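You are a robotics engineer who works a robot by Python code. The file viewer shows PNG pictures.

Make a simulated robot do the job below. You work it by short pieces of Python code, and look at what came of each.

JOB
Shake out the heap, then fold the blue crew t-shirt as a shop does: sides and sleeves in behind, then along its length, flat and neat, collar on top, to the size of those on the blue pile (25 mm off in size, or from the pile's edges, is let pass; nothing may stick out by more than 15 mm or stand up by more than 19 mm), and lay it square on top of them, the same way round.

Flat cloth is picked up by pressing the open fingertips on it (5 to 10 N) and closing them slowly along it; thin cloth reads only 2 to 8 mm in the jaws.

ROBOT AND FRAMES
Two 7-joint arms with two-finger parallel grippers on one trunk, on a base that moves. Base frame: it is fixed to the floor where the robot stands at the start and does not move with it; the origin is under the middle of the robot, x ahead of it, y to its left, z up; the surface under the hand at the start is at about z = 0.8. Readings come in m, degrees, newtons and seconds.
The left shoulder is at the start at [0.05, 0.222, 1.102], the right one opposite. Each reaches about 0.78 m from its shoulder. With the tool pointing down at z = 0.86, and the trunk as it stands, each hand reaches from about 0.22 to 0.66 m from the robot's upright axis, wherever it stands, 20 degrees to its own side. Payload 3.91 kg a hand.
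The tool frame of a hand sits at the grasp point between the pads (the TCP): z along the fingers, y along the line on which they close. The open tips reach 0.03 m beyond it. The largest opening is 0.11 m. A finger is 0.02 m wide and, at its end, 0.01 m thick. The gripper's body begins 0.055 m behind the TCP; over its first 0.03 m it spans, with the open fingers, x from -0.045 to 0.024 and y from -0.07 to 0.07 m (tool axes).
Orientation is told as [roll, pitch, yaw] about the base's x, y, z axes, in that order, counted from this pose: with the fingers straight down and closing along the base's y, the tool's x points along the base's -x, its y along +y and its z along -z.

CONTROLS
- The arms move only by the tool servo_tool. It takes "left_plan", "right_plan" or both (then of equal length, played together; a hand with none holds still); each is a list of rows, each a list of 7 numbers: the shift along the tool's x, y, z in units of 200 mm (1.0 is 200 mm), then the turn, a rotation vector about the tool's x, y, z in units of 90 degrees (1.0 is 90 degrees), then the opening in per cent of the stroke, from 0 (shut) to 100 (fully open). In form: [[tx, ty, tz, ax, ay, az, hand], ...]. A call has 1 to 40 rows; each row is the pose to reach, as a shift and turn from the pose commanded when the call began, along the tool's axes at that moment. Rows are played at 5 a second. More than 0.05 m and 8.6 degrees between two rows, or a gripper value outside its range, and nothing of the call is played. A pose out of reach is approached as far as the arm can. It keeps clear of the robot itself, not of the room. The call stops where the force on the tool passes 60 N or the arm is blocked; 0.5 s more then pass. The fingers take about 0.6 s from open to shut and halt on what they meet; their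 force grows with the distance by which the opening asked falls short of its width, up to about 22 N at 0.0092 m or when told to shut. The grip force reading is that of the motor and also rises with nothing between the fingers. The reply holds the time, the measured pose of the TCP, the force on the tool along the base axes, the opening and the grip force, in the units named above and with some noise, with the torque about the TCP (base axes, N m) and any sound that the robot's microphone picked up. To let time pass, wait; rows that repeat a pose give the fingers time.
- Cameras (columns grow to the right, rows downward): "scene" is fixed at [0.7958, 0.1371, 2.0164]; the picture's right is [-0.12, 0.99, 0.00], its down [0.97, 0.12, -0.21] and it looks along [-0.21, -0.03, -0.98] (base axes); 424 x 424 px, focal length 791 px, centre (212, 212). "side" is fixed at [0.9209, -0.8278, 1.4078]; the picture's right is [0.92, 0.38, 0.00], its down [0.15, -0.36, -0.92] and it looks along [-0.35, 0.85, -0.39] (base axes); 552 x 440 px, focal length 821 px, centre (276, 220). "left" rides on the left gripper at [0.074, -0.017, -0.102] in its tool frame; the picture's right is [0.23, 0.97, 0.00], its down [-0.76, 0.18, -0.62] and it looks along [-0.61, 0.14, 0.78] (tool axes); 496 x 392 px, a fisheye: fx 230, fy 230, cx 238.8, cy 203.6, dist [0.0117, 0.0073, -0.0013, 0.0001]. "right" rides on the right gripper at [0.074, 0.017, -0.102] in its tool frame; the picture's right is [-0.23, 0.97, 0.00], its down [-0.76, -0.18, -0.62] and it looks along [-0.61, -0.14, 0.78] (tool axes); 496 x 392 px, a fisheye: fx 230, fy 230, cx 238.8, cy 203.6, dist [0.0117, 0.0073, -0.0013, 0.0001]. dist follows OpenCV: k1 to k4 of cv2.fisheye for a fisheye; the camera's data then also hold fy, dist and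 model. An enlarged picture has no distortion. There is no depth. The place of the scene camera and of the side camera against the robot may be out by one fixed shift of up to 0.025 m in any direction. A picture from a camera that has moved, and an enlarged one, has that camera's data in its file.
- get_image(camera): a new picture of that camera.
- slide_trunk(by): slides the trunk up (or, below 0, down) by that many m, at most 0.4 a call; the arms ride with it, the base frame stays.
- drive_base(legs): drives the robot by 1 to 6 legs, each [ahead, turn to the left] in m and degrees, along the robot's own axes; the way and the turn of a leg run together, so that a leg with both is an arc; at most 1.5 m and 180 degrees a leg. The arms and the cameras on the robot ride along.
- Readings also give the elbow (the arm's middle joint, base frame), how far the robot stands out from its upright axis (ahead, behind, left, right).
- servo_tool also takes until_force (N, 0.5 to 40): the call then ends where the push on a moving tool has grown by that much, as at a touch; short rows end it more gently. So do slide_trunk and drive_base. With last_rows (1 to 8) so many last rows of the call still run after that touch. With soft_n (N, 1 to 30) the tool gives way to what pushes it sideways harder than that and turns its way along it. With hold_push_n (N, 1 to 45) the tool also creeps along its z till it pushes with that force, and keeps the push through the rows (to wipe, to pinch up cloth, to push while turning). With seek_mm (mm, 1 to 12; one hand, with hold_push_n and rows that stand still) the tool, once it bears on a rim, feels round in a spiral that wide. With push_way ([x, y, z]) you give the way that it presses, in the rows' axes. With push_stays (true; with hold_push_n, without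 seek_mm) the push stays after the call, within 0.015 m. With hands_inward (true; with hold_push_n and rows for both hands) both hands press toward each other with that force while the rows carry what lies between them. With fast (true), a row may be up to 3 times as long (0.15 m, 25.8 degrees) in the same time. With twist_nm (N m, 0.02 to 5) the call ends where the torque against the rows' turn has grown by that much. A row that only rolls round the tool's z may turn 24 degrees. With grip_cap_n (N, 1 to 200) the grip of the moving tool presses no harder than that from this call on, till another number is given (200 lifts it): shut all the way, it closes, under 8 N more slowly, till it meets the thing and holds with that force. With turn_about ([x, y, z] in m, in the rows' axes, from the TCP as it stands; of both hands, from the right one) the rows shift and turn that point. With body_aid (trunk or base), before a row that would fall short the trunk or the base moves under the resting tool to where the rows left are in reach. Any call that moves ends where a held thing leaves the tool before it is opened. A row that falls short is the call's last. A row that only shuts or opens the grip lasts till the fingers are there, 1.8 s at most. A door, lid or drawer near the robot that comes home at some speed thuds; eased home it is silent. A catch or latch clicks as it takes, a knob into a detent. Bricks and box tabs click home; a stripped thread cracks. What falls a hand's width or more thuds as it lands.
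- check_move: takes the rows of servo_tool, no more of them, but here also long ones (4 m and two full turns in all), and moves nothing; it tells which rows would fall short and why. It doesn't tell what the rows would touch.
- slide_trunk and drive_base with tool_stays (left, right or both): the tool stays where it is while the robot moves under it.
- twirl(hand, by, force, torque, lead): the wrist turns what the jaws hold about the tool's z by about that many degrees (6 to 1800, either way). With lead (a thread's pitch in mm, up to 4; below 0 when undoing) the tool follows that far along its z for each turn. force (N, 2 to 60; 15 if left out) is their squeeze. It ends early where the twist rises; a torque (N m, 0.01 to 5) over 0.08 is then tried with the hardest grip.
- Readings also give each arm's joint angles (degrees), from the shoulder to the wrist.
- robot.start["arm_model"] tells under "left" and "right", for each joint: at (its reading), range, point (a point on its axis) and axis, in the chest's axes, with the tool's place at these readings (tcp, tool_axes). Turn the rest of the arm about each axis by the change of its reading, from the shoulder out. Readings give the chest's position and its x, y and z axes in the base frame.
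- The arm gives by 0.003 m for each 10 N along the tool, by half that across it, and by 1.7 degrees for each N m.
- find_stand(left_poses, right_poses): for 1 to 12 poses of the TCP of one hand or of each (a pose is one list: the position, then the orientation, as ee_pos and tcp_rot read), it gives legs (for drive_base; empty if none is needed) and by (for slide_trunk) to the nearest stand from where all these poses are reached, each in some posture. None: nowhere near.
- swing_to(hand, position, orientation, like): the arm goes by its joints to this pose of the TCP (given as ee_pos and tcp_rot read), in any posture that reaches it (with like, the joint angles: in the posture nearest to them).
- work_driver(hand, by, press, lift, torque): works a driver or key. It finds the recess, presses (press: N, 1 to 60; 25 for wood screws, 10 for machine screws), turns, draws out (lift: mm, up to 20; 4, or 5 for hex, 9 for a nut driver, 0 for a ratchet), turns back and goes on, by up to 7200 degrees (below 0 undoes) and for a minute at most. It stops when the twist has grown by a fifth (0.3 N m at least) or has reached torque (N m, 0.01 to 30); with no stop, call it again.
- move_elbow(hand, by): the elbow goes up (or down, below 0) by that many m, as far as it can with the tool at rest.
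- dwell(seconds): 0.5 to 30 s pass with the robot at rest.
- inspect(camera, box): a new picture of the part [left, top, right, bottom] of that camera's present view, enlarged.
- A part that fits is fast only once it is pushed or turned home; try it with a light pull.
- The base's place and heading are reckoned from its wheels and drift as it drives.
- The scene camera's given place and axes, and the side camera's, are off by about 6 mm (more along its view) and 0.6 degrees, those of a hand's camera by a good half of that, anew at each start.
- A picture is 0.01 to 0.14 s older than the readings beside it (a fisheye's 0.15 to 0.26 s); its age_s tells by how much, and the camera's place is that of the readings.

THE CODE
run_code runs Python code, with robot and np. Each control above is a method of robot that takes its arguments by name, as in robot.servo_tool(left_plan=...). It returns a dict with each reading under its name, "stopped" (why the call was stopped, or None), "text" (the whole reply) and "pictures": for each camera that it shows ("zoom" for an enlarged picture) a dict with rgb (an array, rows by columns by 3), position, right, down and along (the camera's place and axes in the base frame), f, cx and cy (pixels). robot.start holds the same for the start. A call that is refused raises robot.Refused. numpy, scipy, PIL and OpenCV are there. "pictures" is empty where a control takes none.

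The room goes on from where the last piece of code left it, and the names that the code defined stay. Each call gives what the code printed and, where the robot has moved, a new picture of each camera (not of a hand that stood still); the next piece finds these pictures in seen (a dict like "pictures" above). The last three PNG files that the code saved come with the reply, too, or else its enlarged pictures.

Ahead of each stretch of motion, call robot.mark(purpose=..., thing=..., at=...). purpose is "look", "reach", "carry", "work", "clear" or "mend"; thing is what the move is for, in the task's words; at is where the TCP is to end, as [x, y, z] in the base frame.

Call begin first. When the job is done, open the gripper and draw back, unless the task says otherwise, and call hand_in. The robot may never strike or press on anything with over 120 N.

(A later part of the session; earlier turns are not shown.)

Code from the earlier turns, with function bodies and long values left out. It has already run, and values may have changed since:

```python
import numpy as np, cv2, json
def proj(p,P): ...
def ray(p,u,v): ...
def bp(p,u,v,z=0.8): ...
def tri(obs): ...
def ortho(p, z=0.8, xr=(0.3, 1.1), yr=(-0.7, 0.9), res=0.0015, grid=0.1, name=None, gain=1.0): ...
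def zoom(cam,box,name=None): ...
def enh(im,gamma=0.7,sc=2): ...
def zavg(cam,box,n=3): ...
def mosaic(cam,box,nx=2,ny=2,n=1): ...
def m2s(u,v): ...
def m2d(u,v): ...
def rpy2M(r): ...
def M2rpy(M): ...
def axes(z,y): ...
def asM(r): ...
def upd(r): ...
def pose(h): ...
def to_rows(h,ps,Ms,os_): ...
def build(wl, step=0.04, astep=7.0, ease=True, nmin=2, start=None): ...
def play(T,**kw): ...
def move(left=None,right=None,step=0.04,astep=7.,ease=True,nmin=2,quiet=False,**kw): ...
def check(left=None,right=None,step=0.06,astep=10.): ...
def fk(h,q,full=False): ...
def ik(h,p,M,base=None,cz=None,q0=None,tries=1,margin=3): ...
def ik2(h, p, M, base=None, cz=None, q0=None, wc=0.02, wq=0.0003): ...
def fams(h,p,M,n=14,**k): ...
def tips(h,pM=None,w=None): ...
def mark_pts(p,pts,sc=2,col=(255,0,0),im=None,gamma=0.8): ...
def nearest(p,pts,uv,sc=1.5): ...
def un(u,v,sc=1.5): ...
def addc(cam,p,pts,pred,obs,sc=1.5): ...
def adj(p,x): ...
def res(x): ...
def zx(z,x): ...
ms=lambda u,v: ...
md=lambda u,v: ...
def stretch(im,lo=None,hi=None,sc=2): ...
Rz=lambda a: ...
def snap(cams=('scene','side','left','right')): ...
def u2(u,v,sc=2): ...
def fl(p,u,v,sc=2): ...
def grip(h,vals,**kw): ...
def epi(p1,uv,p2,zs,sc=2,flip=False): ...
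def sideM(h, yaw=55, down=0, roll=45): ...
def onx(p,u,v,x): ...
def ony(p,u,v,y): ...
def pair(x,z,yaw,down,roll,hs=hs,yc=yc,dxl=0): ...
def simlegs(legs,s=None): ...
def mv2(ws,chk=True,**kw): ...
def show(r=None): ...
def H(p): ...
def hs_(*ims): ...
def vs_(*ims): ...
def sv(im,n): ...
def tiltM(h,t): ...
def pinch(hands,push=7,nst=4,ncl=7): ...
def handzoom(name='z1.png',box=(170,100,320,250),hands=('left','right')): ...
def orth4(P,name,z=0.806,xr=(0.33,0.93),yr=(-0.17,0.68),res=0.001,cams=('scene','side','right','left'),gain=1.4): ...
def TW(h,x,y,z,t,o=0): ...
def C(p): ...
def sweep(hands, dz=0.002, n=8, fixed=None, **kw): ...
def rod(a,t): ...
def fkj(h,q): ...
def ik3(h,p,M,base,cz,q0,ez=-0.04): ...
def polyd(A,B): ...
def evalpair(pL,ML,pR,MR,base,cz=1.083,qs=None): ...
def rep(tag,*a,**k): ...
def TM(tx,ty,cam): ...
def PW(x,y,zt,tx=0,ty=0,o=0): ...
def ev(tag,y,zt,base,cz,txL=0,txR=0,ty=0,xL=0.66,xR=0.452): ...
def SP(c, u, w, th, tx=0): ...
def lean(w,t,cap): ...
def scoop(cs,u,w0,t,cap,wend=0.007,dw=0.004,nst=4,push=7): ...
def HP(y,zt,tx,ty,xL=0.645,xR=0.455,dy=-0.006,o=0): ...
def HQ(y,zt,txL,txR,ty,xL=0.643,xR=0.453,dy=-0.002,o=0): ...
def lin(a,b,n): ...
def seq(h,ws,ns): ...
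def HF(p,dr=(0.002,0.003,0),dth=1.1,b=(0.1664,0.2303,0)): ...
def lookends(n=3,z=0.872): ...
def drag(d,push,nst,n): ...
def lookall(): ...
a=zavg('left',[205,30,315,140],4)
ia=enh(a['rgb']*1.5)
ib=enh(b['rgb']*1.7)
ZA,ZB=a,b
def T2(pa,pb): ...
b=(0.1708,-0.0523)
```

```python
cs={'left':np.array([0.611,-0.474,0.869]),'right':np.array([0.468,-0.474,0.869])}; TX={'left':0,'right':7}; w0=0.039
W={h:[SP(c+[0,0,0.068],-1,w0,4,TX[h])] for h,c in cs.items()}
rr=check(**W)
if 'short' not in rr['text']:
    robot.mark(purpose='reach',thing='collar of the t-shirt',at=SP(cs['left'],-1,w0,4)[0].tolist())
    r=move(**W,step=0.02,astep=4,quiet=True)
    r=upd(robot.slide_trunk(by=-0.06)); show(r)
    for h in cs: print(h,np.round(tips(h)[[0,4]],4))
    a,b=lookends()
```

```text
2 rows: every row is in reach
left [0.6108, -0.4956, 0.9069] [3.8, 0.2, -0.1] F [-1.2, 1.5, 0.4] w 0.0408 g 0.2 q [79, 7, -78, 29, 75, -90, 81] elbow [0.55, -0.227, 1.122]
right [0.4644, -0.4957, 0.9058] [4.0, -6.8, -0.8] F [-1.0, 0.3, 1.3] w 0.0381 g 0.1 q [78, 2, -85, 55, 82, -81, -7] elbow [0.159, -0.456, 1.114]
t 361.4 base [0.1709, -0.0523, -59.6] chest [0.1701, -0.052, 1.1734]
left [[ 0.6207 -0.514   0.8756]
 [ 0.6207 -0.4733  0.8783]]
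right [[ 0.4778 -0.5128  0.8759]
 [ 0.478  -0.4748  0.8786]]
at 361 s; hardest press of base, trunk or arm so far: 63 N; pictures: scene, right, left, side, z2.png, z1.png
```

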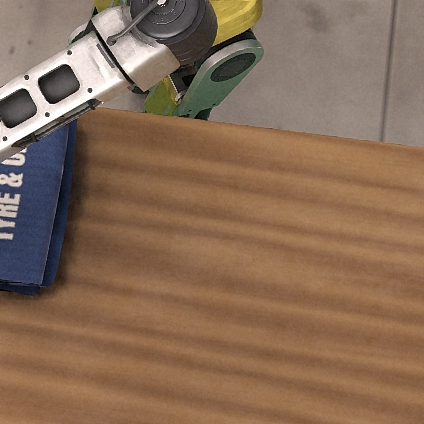

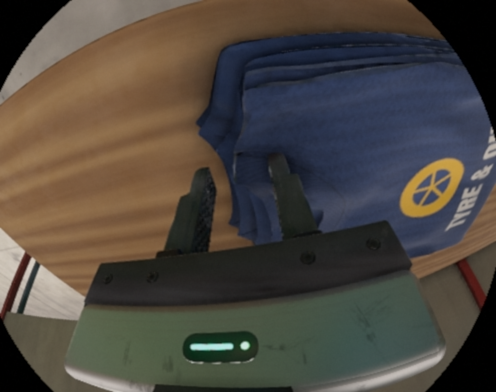

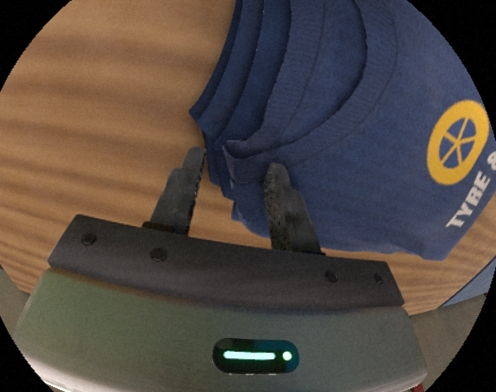

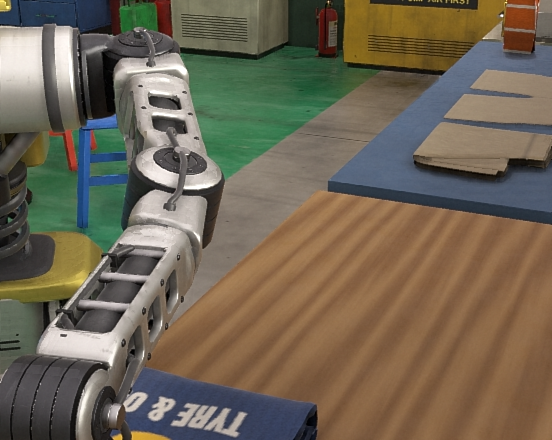

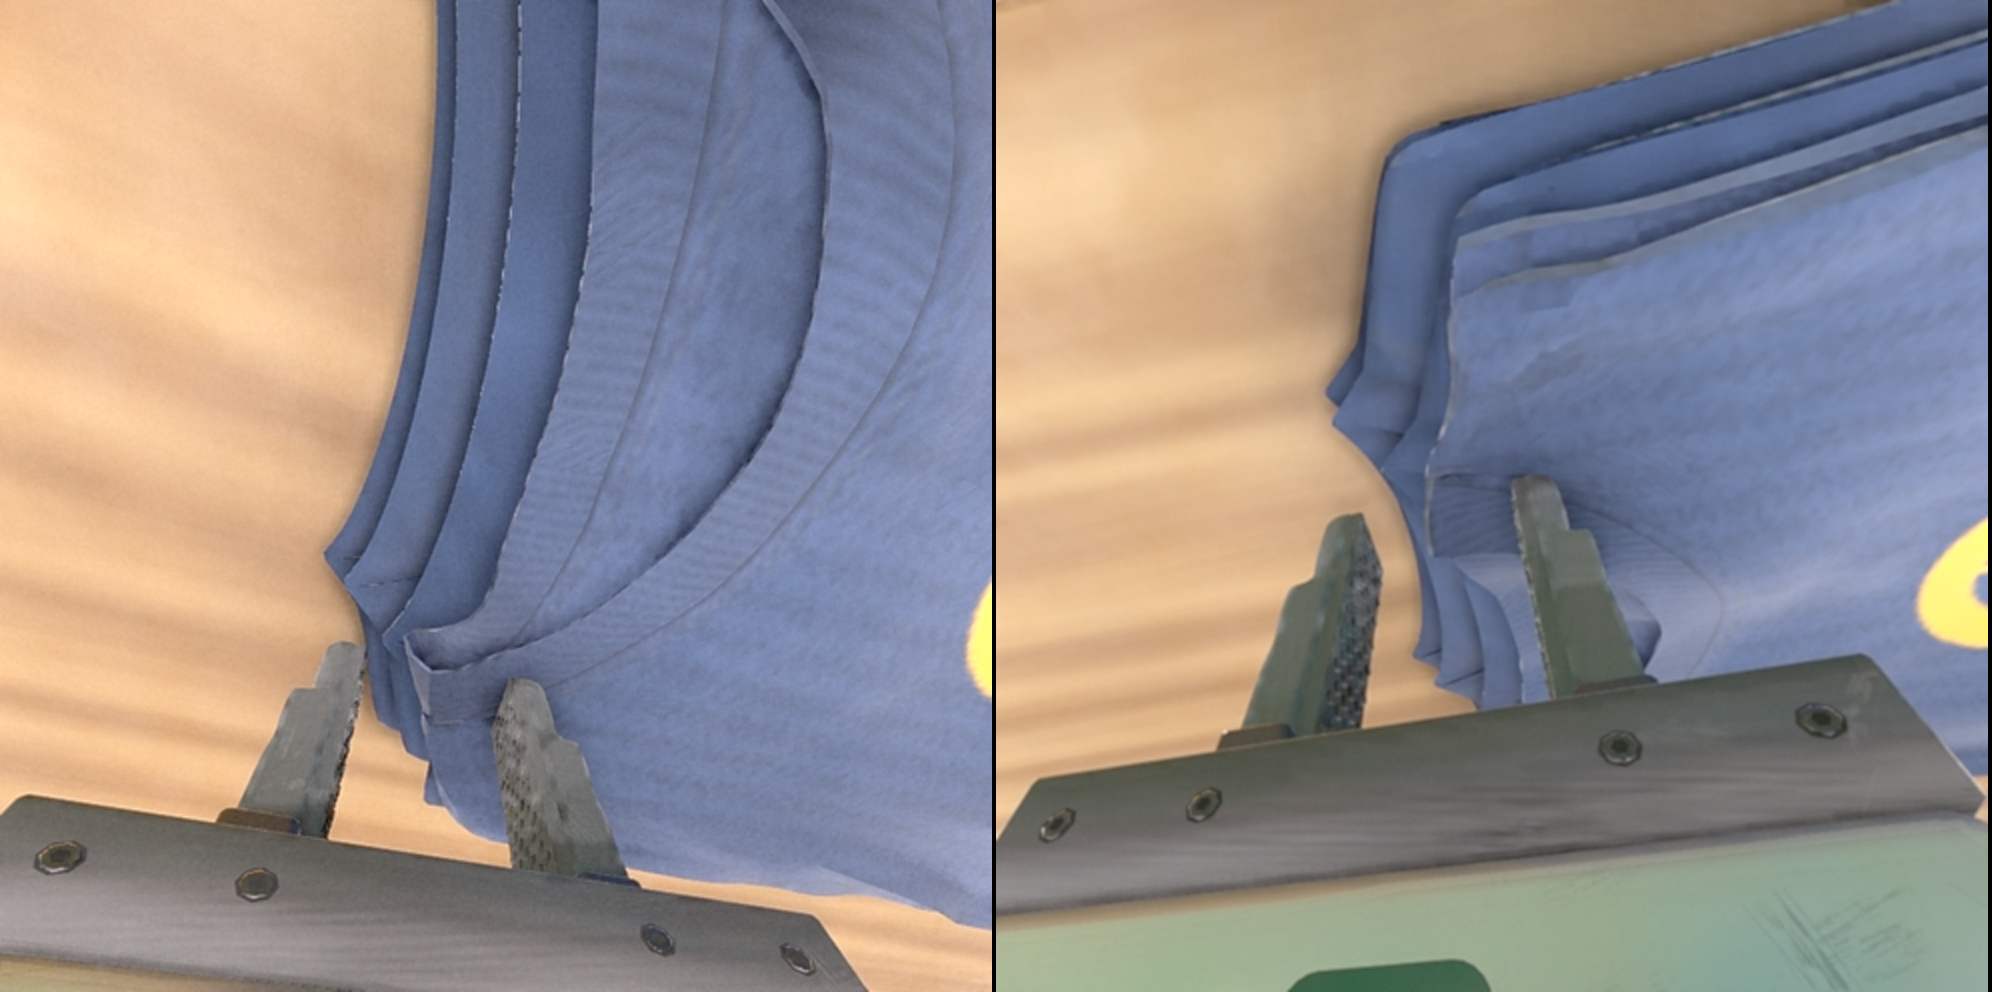

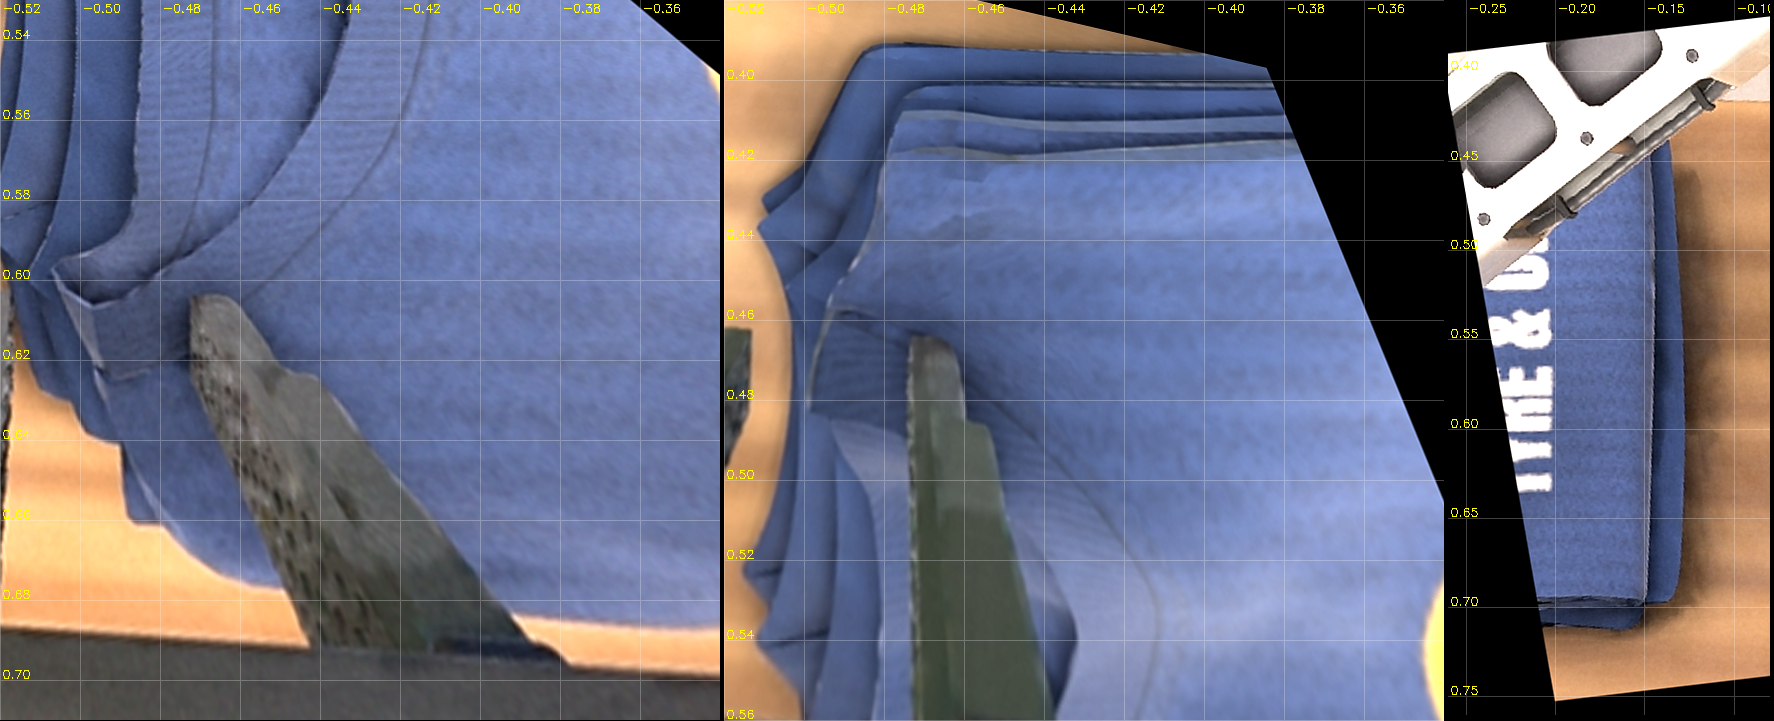

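```python
cs={'left':np.array([0.611,-0.4745,0.8695]),'right':np.array([0.467,-0.4735,0.8705])}
robot.mark(purpose='work',thing='pinch the collar of the t-shirt',at=SP(cs['left'],-1,0.004,4)[0].tolist())
W={h:[SP(c,-1,w0,4,TX[h]),SP(c,-1,0.012,4,TX[h]),SP(c,-1,0.004,4,TX[h])[:2]+(0,)] for h,c in cs.items()}
r=play({h:seq(h,W[h],[3,6,2]) for h in W}); show(r)
a=zavg('left',[160,70,340,250],3); b=zavg('right',[160,70,340,250],3)
sv(hs_(enh(a['rgb']*1.4),enh(b['rgb']*1.6)),'z1.png')
```

```text
left joints allow a turn about the tool's z of: [260.0, -80.0] | right joints allow a turn about the tool's z of: [180.0, -160.0]
left [0.6117, -0.4781, 0.898] [4.2, -0.1, -0.1] F [-0.3, -1.2, 0.8] w 0.0024 g 22.0 q [77, 13, -78, 40, 74, -91, 86] elbow [0.574, -0.207, 1.111]
right [0.4633, -0.4775, 0.8998] [4.0, -6.9, -0.3] F [-0.5, -1.6, 1.8] w 0.0024 g 14.6 q [77, 3, -85, 60, 81, -80, -3] elbow [0.154, -0.457, 1.108]
t 364.0 base [0.1709, -0.0523, -59.6] chest [0.1701, -0.052, 1.1736]
at 364 s; hardest press of base, trunk or arm so far: 63 N; pictures: scene, right, left, side, z1.png
```

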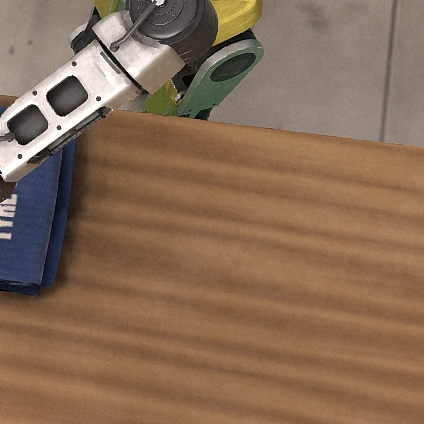

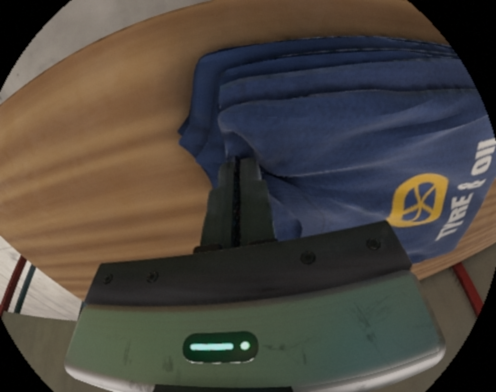

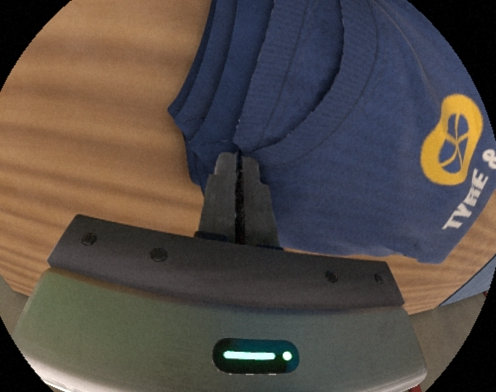

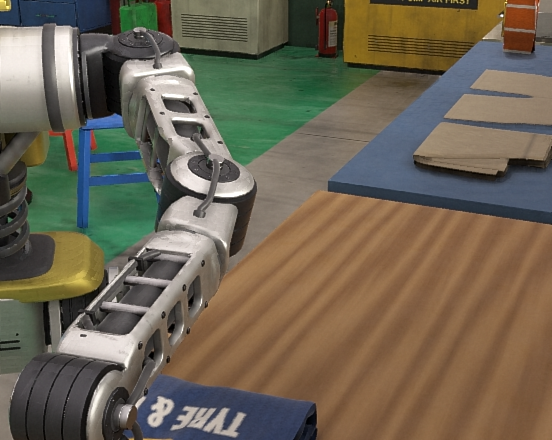

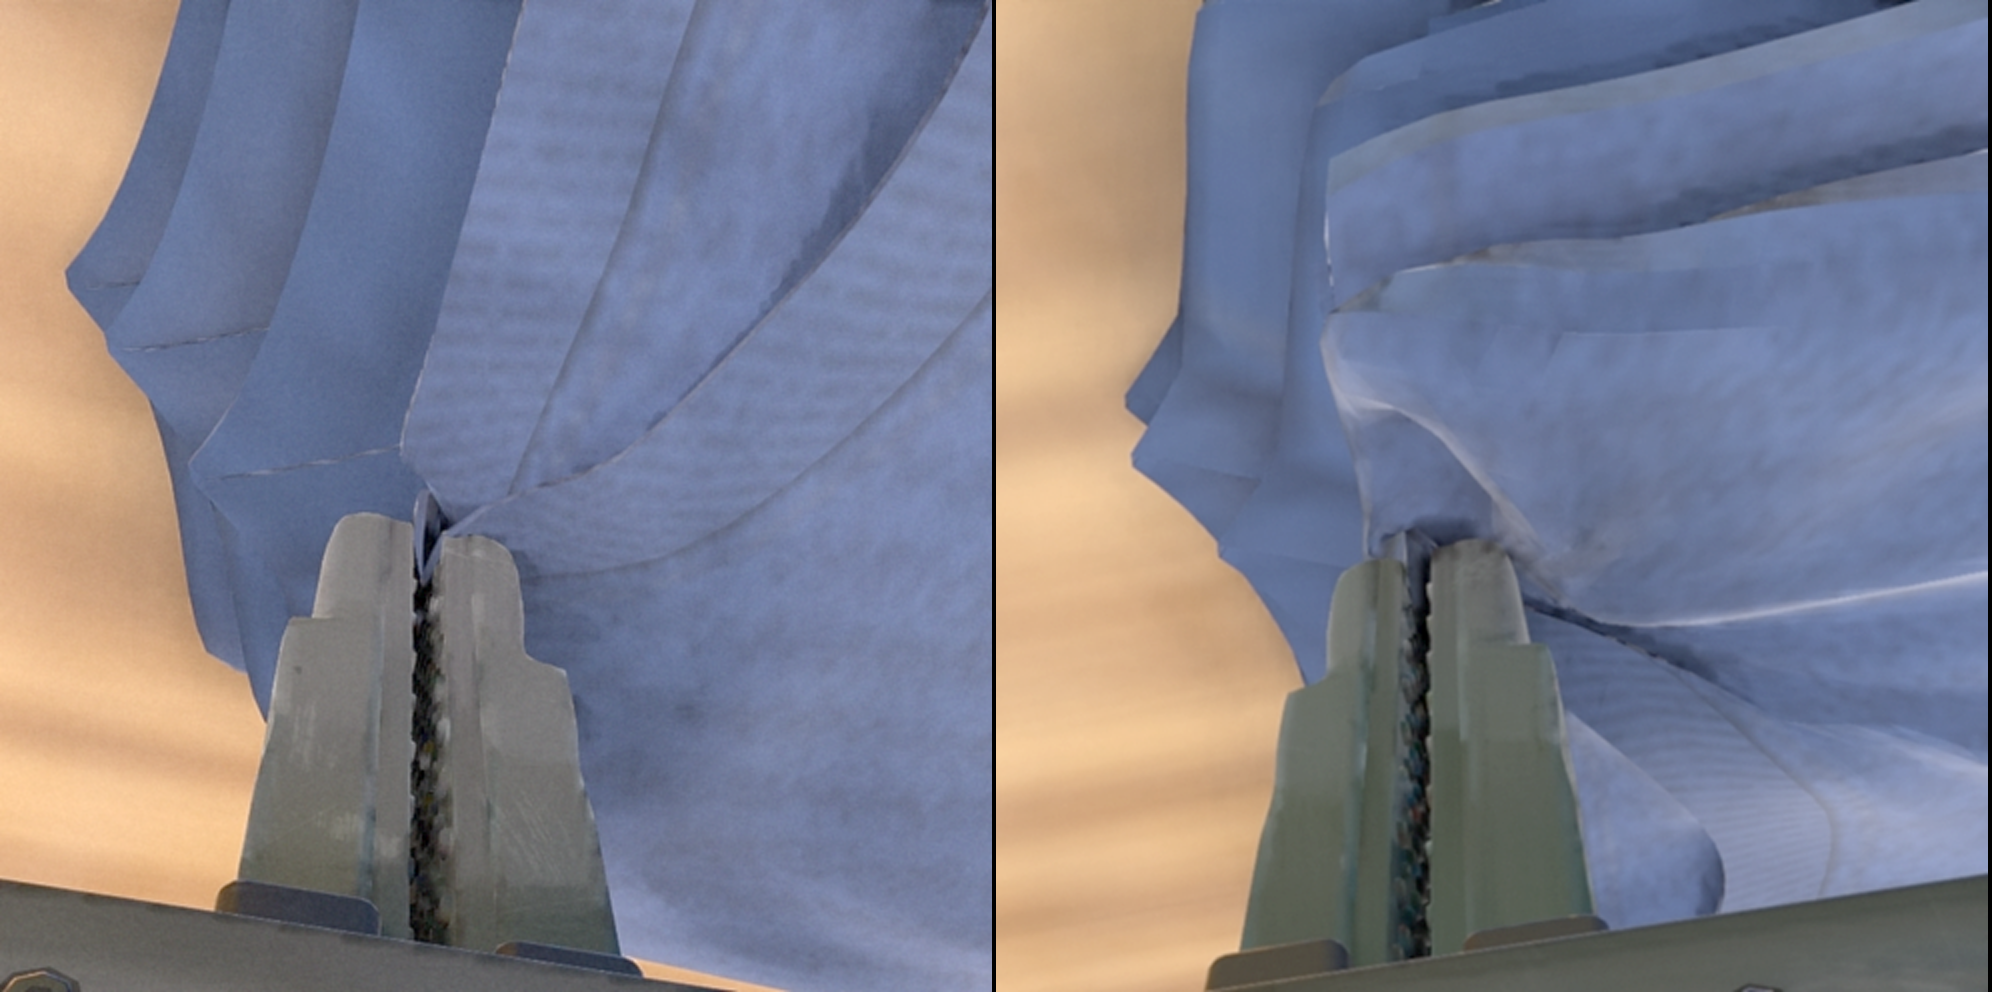

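```python
wl=[PW(0.612,-0.484,0.876,0,2),PW(0.613,-0.503,0.877,0,0)]; wr=[PW(0.466,-0.483,0.877,7,2),PW(0.464,-0.502,0.878,6,0)]
rr=check(left=wl,right=wr)
if 'short' not in rr['text']:
    robot.mark(purpose='work',thing='draw the top half of the t-shirt to size',at=wl[-1][0].tolist())
    r=move(left=wl,right=wr,step=0.005)
    a,b=lookends()
```

```text
2 rows: every row is in reach
left joints allow a turn about the tool's z of: [250.0, -90.0] | right joints allow a turn about the tool's z of: [180.0, -160.0]
left [0.6119, -0.5035, 0.9071] [0.4, -0.1, 0.3] F [-1.3, 1.9, 0.8] w 0.0024 g 22.1 q [78, 8, -76, 32, 74, -87, 83] elbow [0.556, -0.222, 1.119]
right [0.4613, -0.5019, 0.907] [0.1, -6.1, -0.3] F [-0.6, 1.4, 0.4] w 0.0024 g 14.1 q [79, 3, -86, 57, 79, -81, -5] elbow [0.157, -0.457, 1.116]
t 366.3 base [0.1709, -0.0523, -59.6] chest [0.1701, -0.052, 1.1736]
at 366 s; hardest press of base, trunk or arm so far: 63 N; pictures: scene, right, left, side, z2.png, z1.png
```

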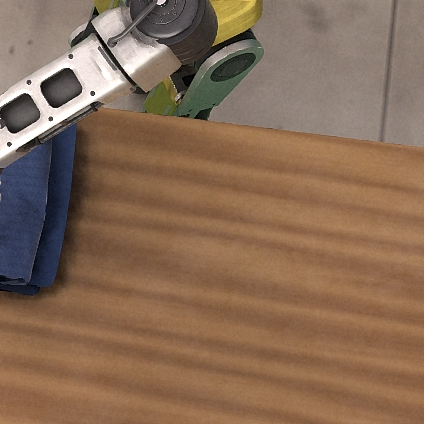

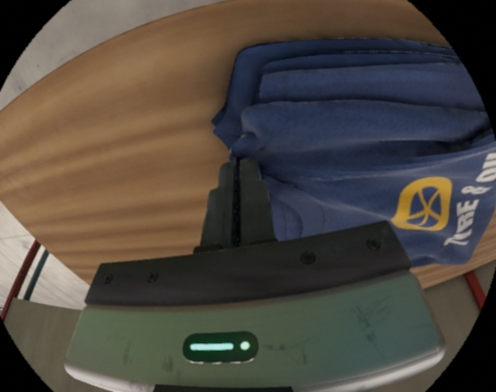

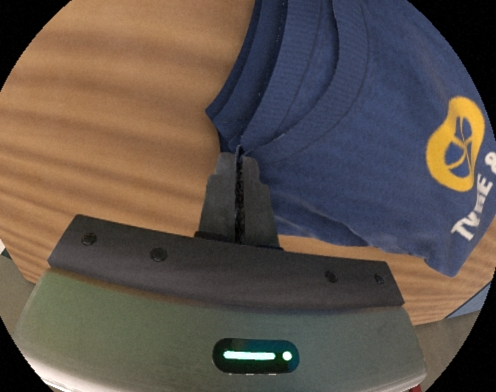

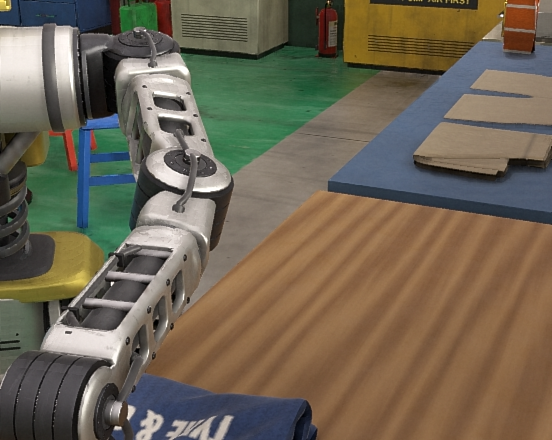

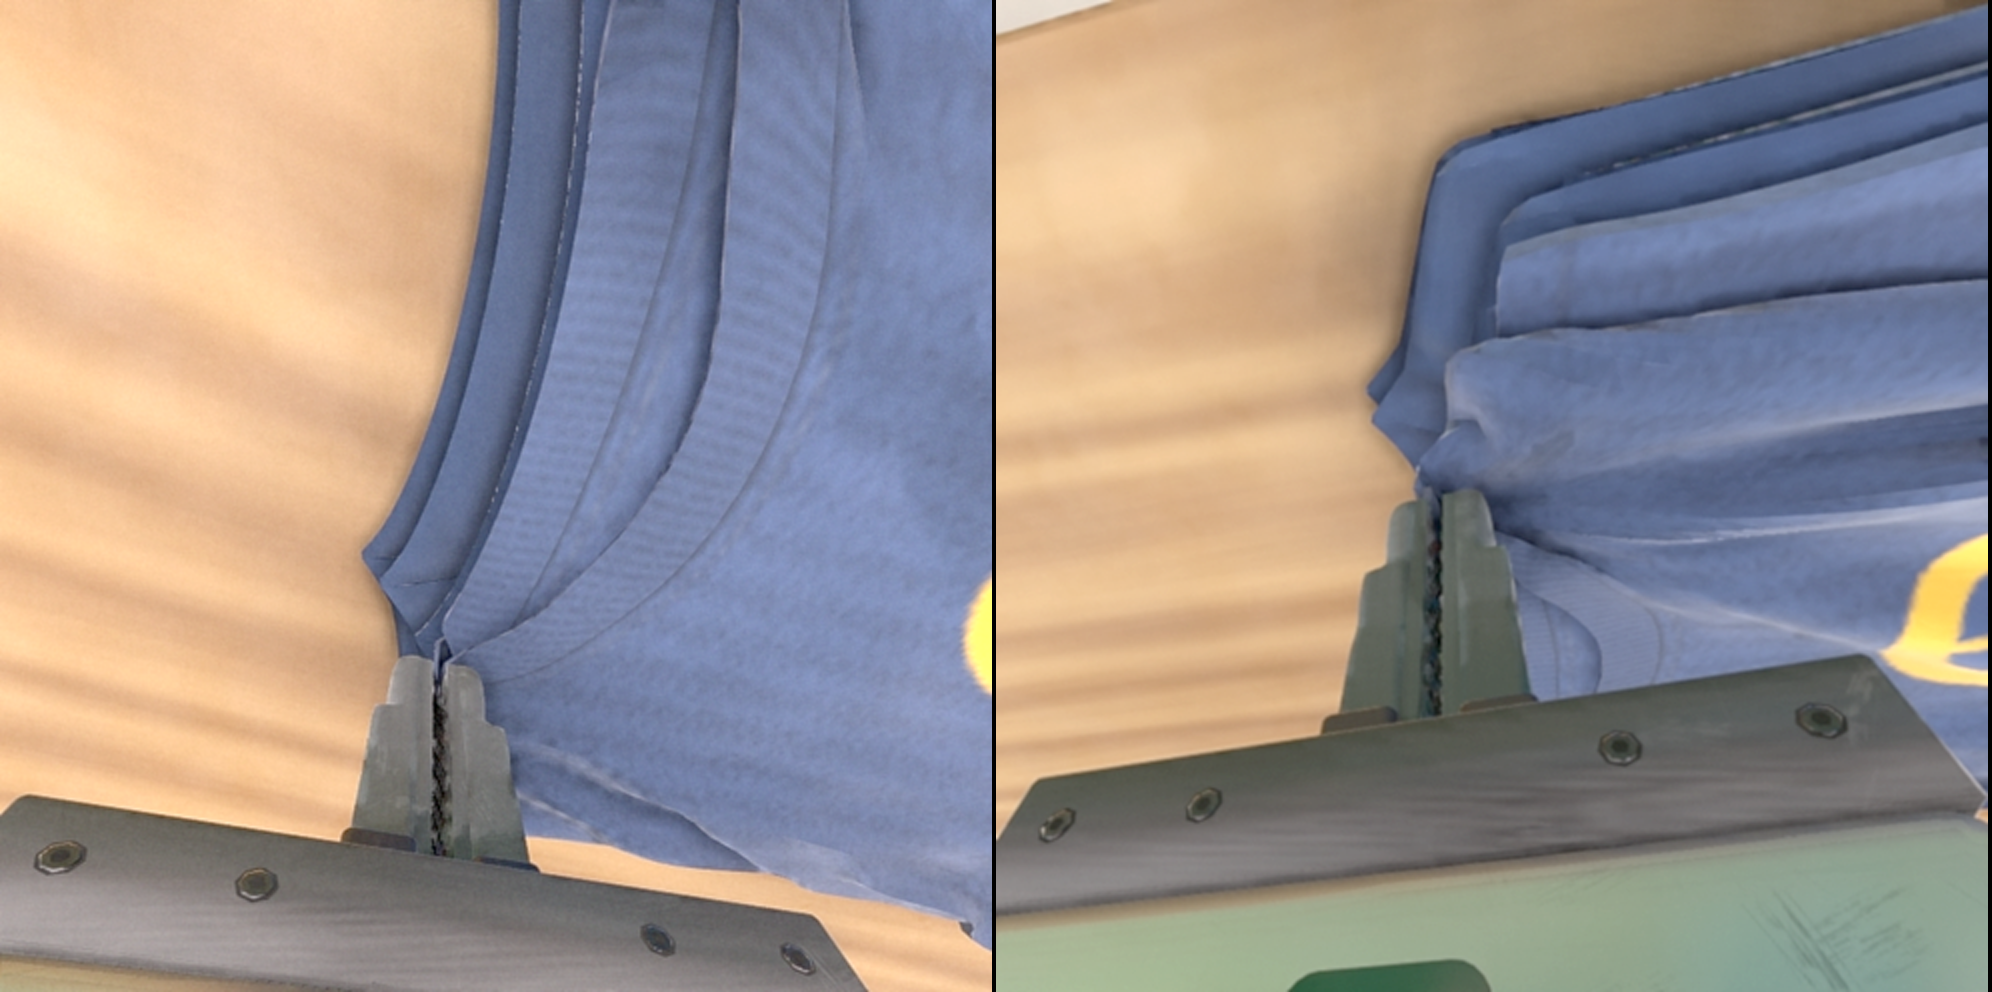

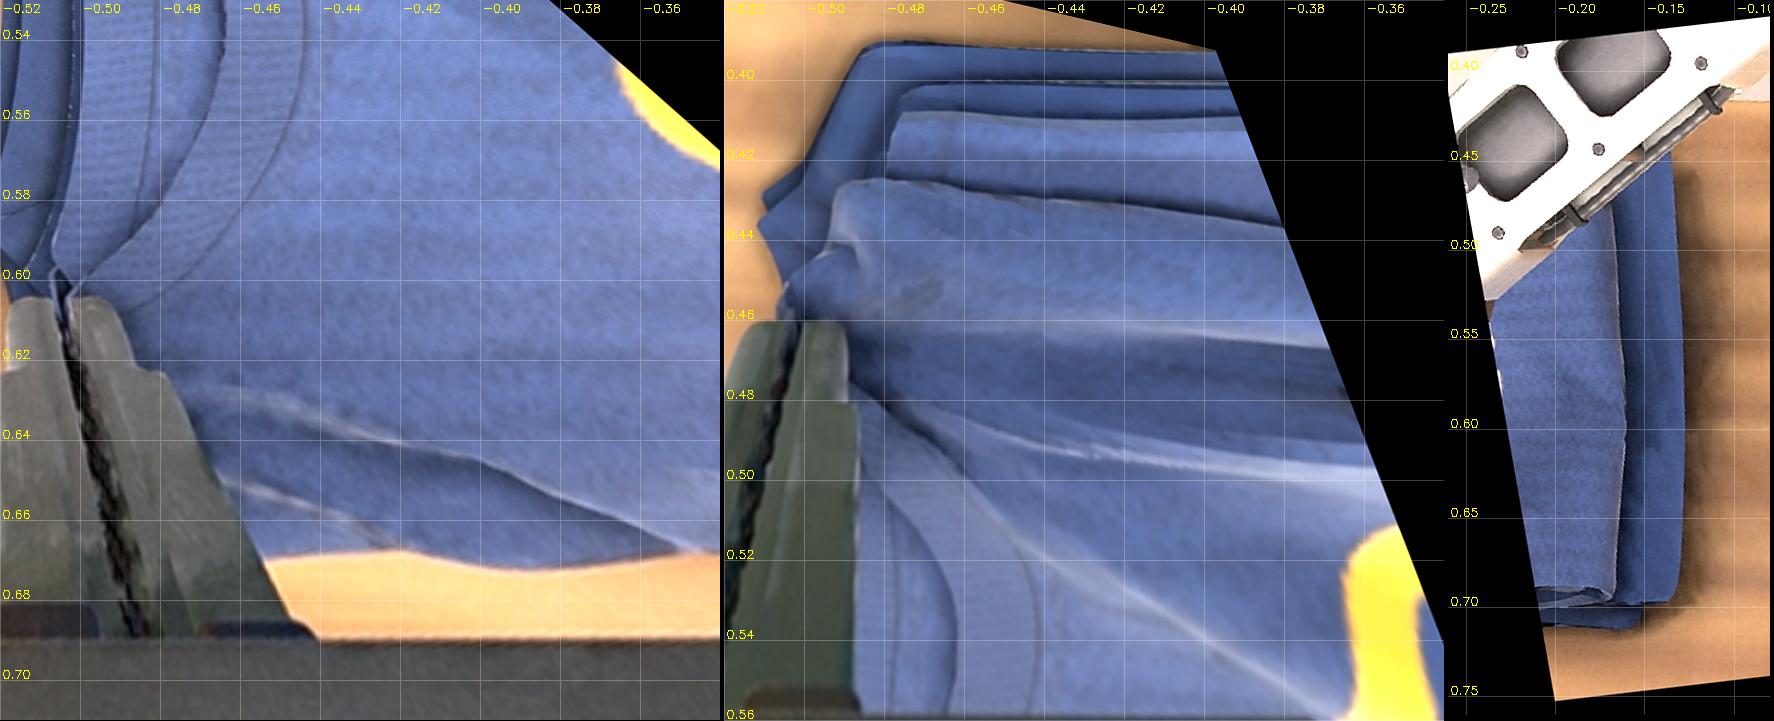

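```python
robot.mark(purpose='clear',thing='collar of the t-shirt',at=[0.64,-0.47,0.98])
W={'left':[SP([0.613,-0.495,0.876],-1,0.003,0)[:2]+(0,),SP([0.613,-0.494,0.877],-1,0.042,-4),SP([0.614,-0.492,0.895],-1,0.046,-6),SP([0.645,-0.445,0.965],-1,0.056,-6)],
   'right':[SP([0.464,-0.494,0.877],-1,0.003,0,6)[:2]+(0,),SP([0.464,-0.493,0.878],-1,0.042,-4,6),SP([0.464,-0.491,0.896],-1,0.046,-6,6),SP([0.455,-0.40,0.99],-1,0.056,0,4)]}
r=play({h:seq(h,W[h],[2,5,2,6]) for h in W}); show(r)
P=snap()
a=zavg('left',[150,0,496,300],3); b=zavg('right',[150,30,490,330],3)
sv(hs_(enh(a['rgb']*1.4),enh(b['rgb']*1.6)),'z2.png')
zc=C(zavg('scene',[0,80,240,320],3))
def ov(P,z=0.877,name='z1.png',zc=None):
    xr,yr=(0.38,0.72),(-0.55,-0.12)
    O=[np.array(ortho(P[h],z,xr,yr,0.00055,0.05,gain=1.7)) for h in('left','right')]
    if zc is not None: O.append(np.array(ortho(zc,0.872,(0.397,0.737),(-0.26,-0.10),0.00055,0.05,gain=1.6)))
    sv(hs_(*O),name)
ov(P,zc=zc)
```

```text
left joints allow a turn about the tool's z of: [260.0, -80.0] | right joints allow a turn about the tool's z of: [160.0, -180.0]
left [0.6462, -0.4695, 0.9973] [-6.3, 0.0, -0.1] F [-1.5, -0.9, -1.6] w 0.0554 g 0.1 q [84, 26, -73, 57, 78, -92, 89] elbow [0.623, -0.163, 1.148]
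right [0.4521, -0.4273, 1.0202] [-0.3, -4.3, 0.2] F [-0.1, -0.3, -0.1] w 0.0561 g 0.0 q [89, 4, -81, 76, 85, -94, 11] elbow [0.155, -0.465, 1.169]
t 369.9 base [0.1708, -0.0523, -59.6] chest [0.1702, -0.0521, 1.1737]
at 370 s; hardest press of base, trunk or arm so far: 63 N; pictures: scene, right, left, side, z2.png, z1.png
```

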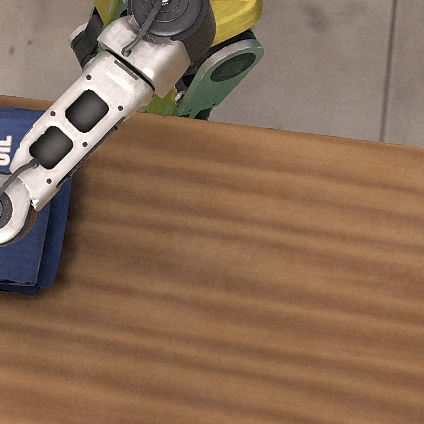

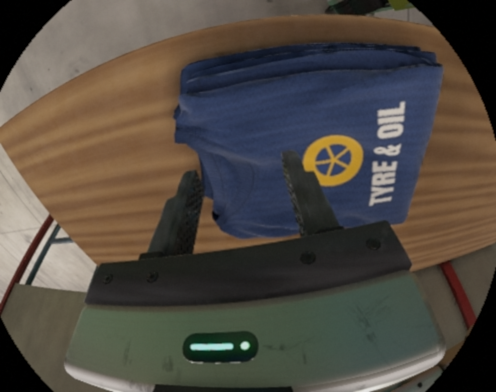

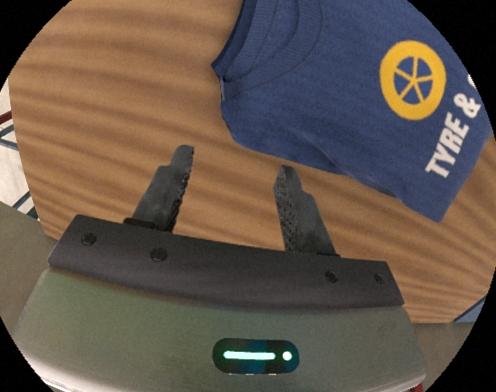

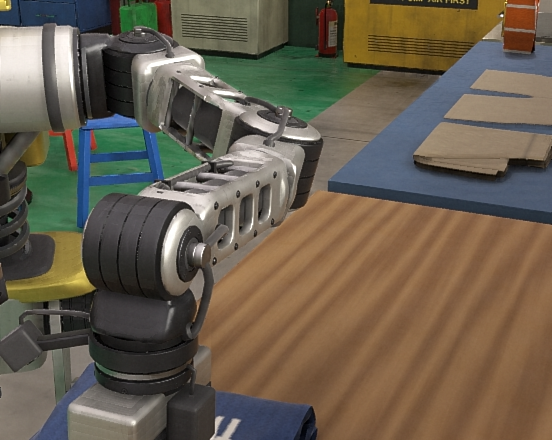

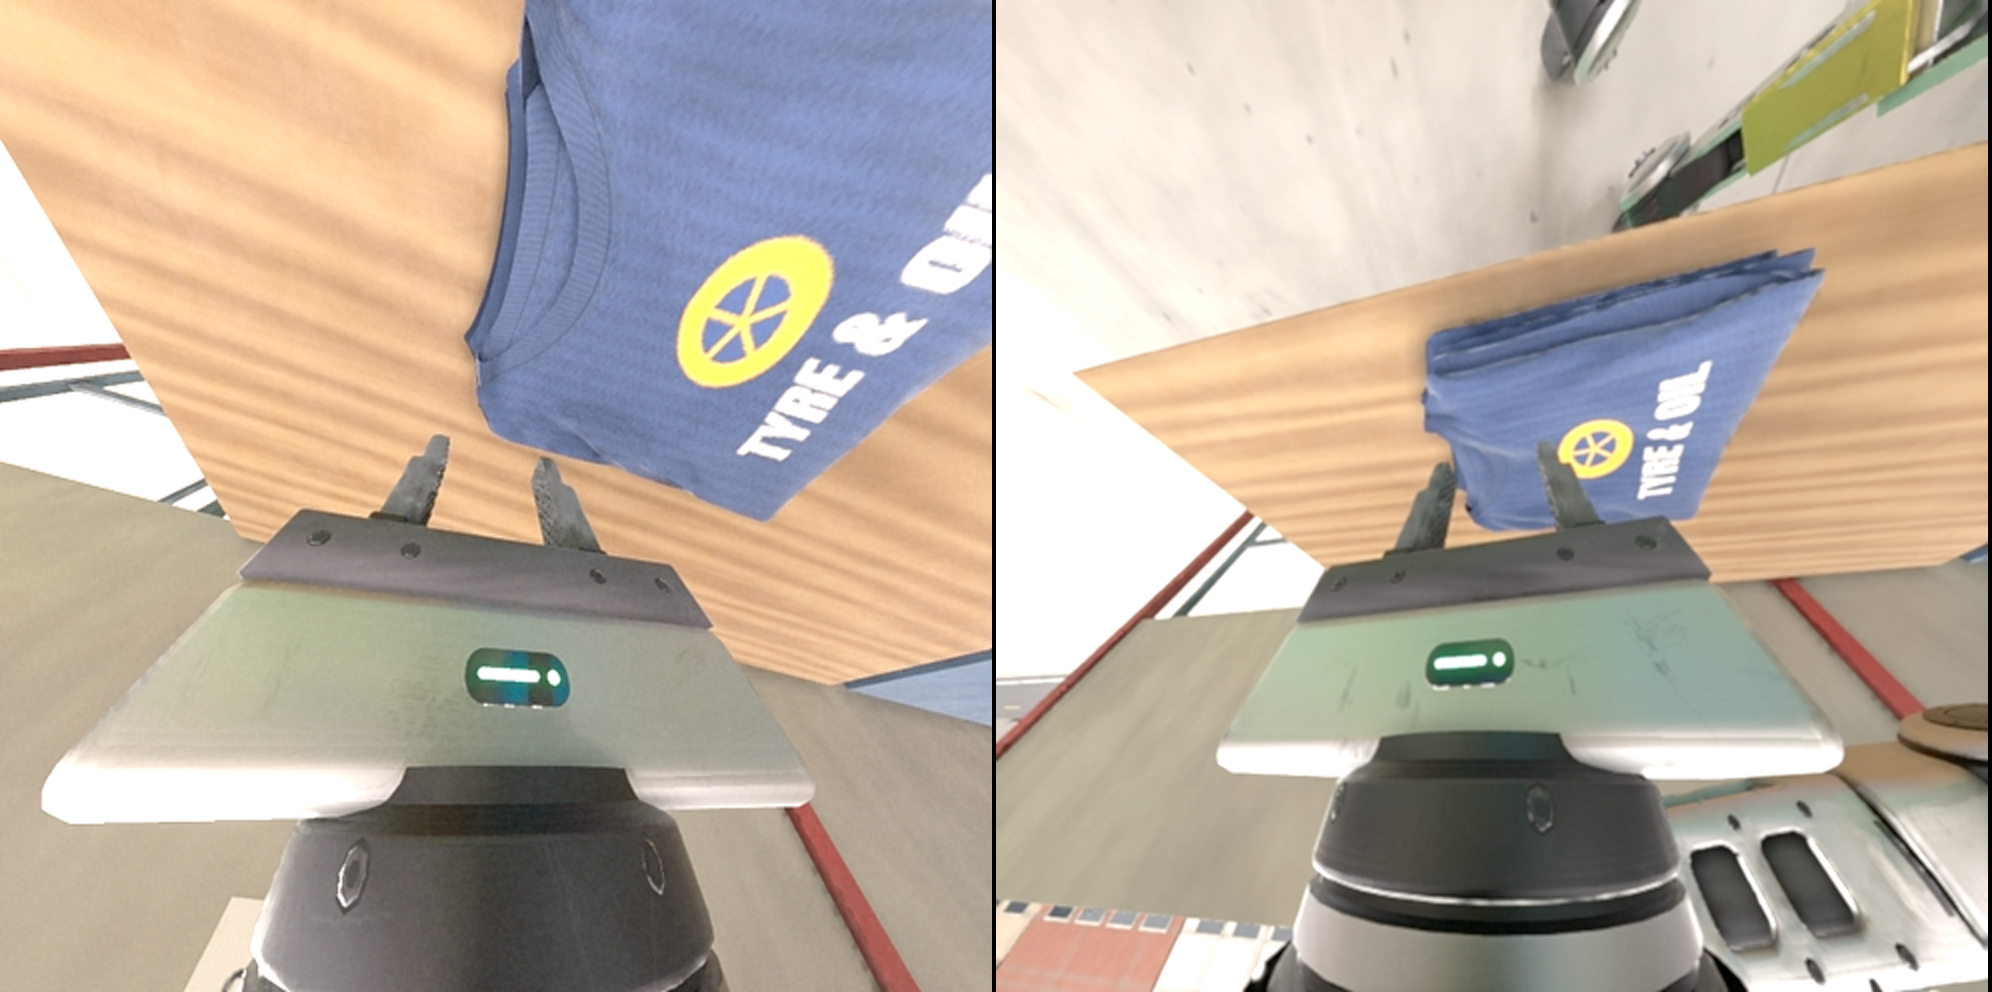

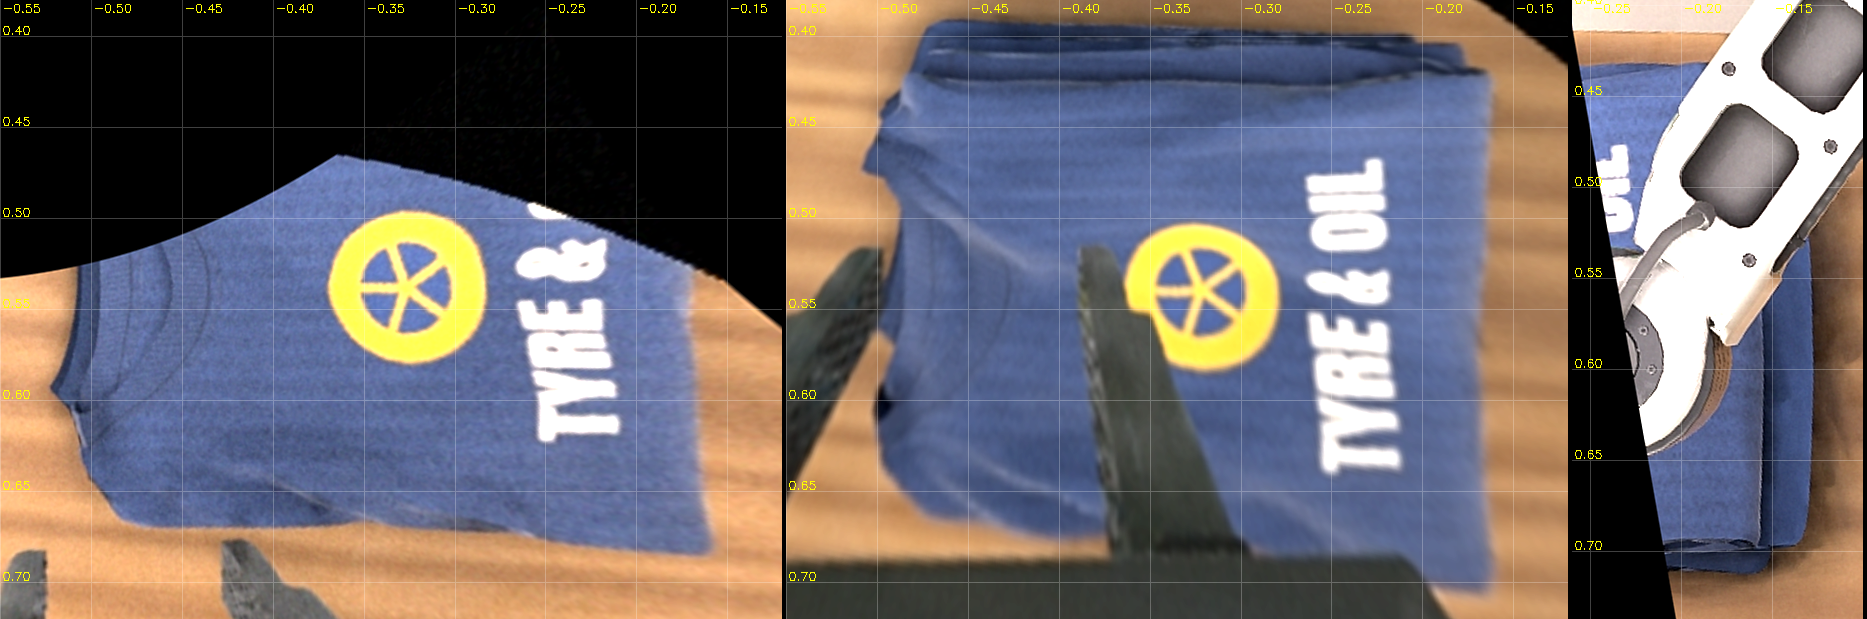

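```python
P=snap()
sv(vs_(hs_(enh(P['left']['rgb']*1.3),enh(P['right']['rgb']*1.5)),hs_(enh(P['scene']['rgb']),enh(P['side']['rgb']))),'z3.png')
zc=C(zavg('scene',[0,80,240,320],3))
ov(P,0.877,'z1.png',zc)
show()
```

```text
left [0.6462, -0.4695, 0.9973] [-6.3, 0.0, -0.1] F [-1.5, -0.9, -1.6] w 0.0554 g 0.1 q [84, 26, -73, 57, 78, -92, 89] elbow [0.623, -0.163, 1.148]
right [0.4521, -0.4273, 1.0202] [-0.3, -4.3, 0.2] F [-0.1, -0.3, -0.1] w 0.0561 g 0.0 q [89, 4, -81, 76, 85, -94, 11] elbow [0.155, -0.465, 1.169]
t 369.9 base [0.1708, -0.0523, -59.6] chest [0.1702, -0.0521, 1.1737]
at 370 s; hardest press of base, trunk or arm so far: 63 N; pictures: z3.png, z1.png
```

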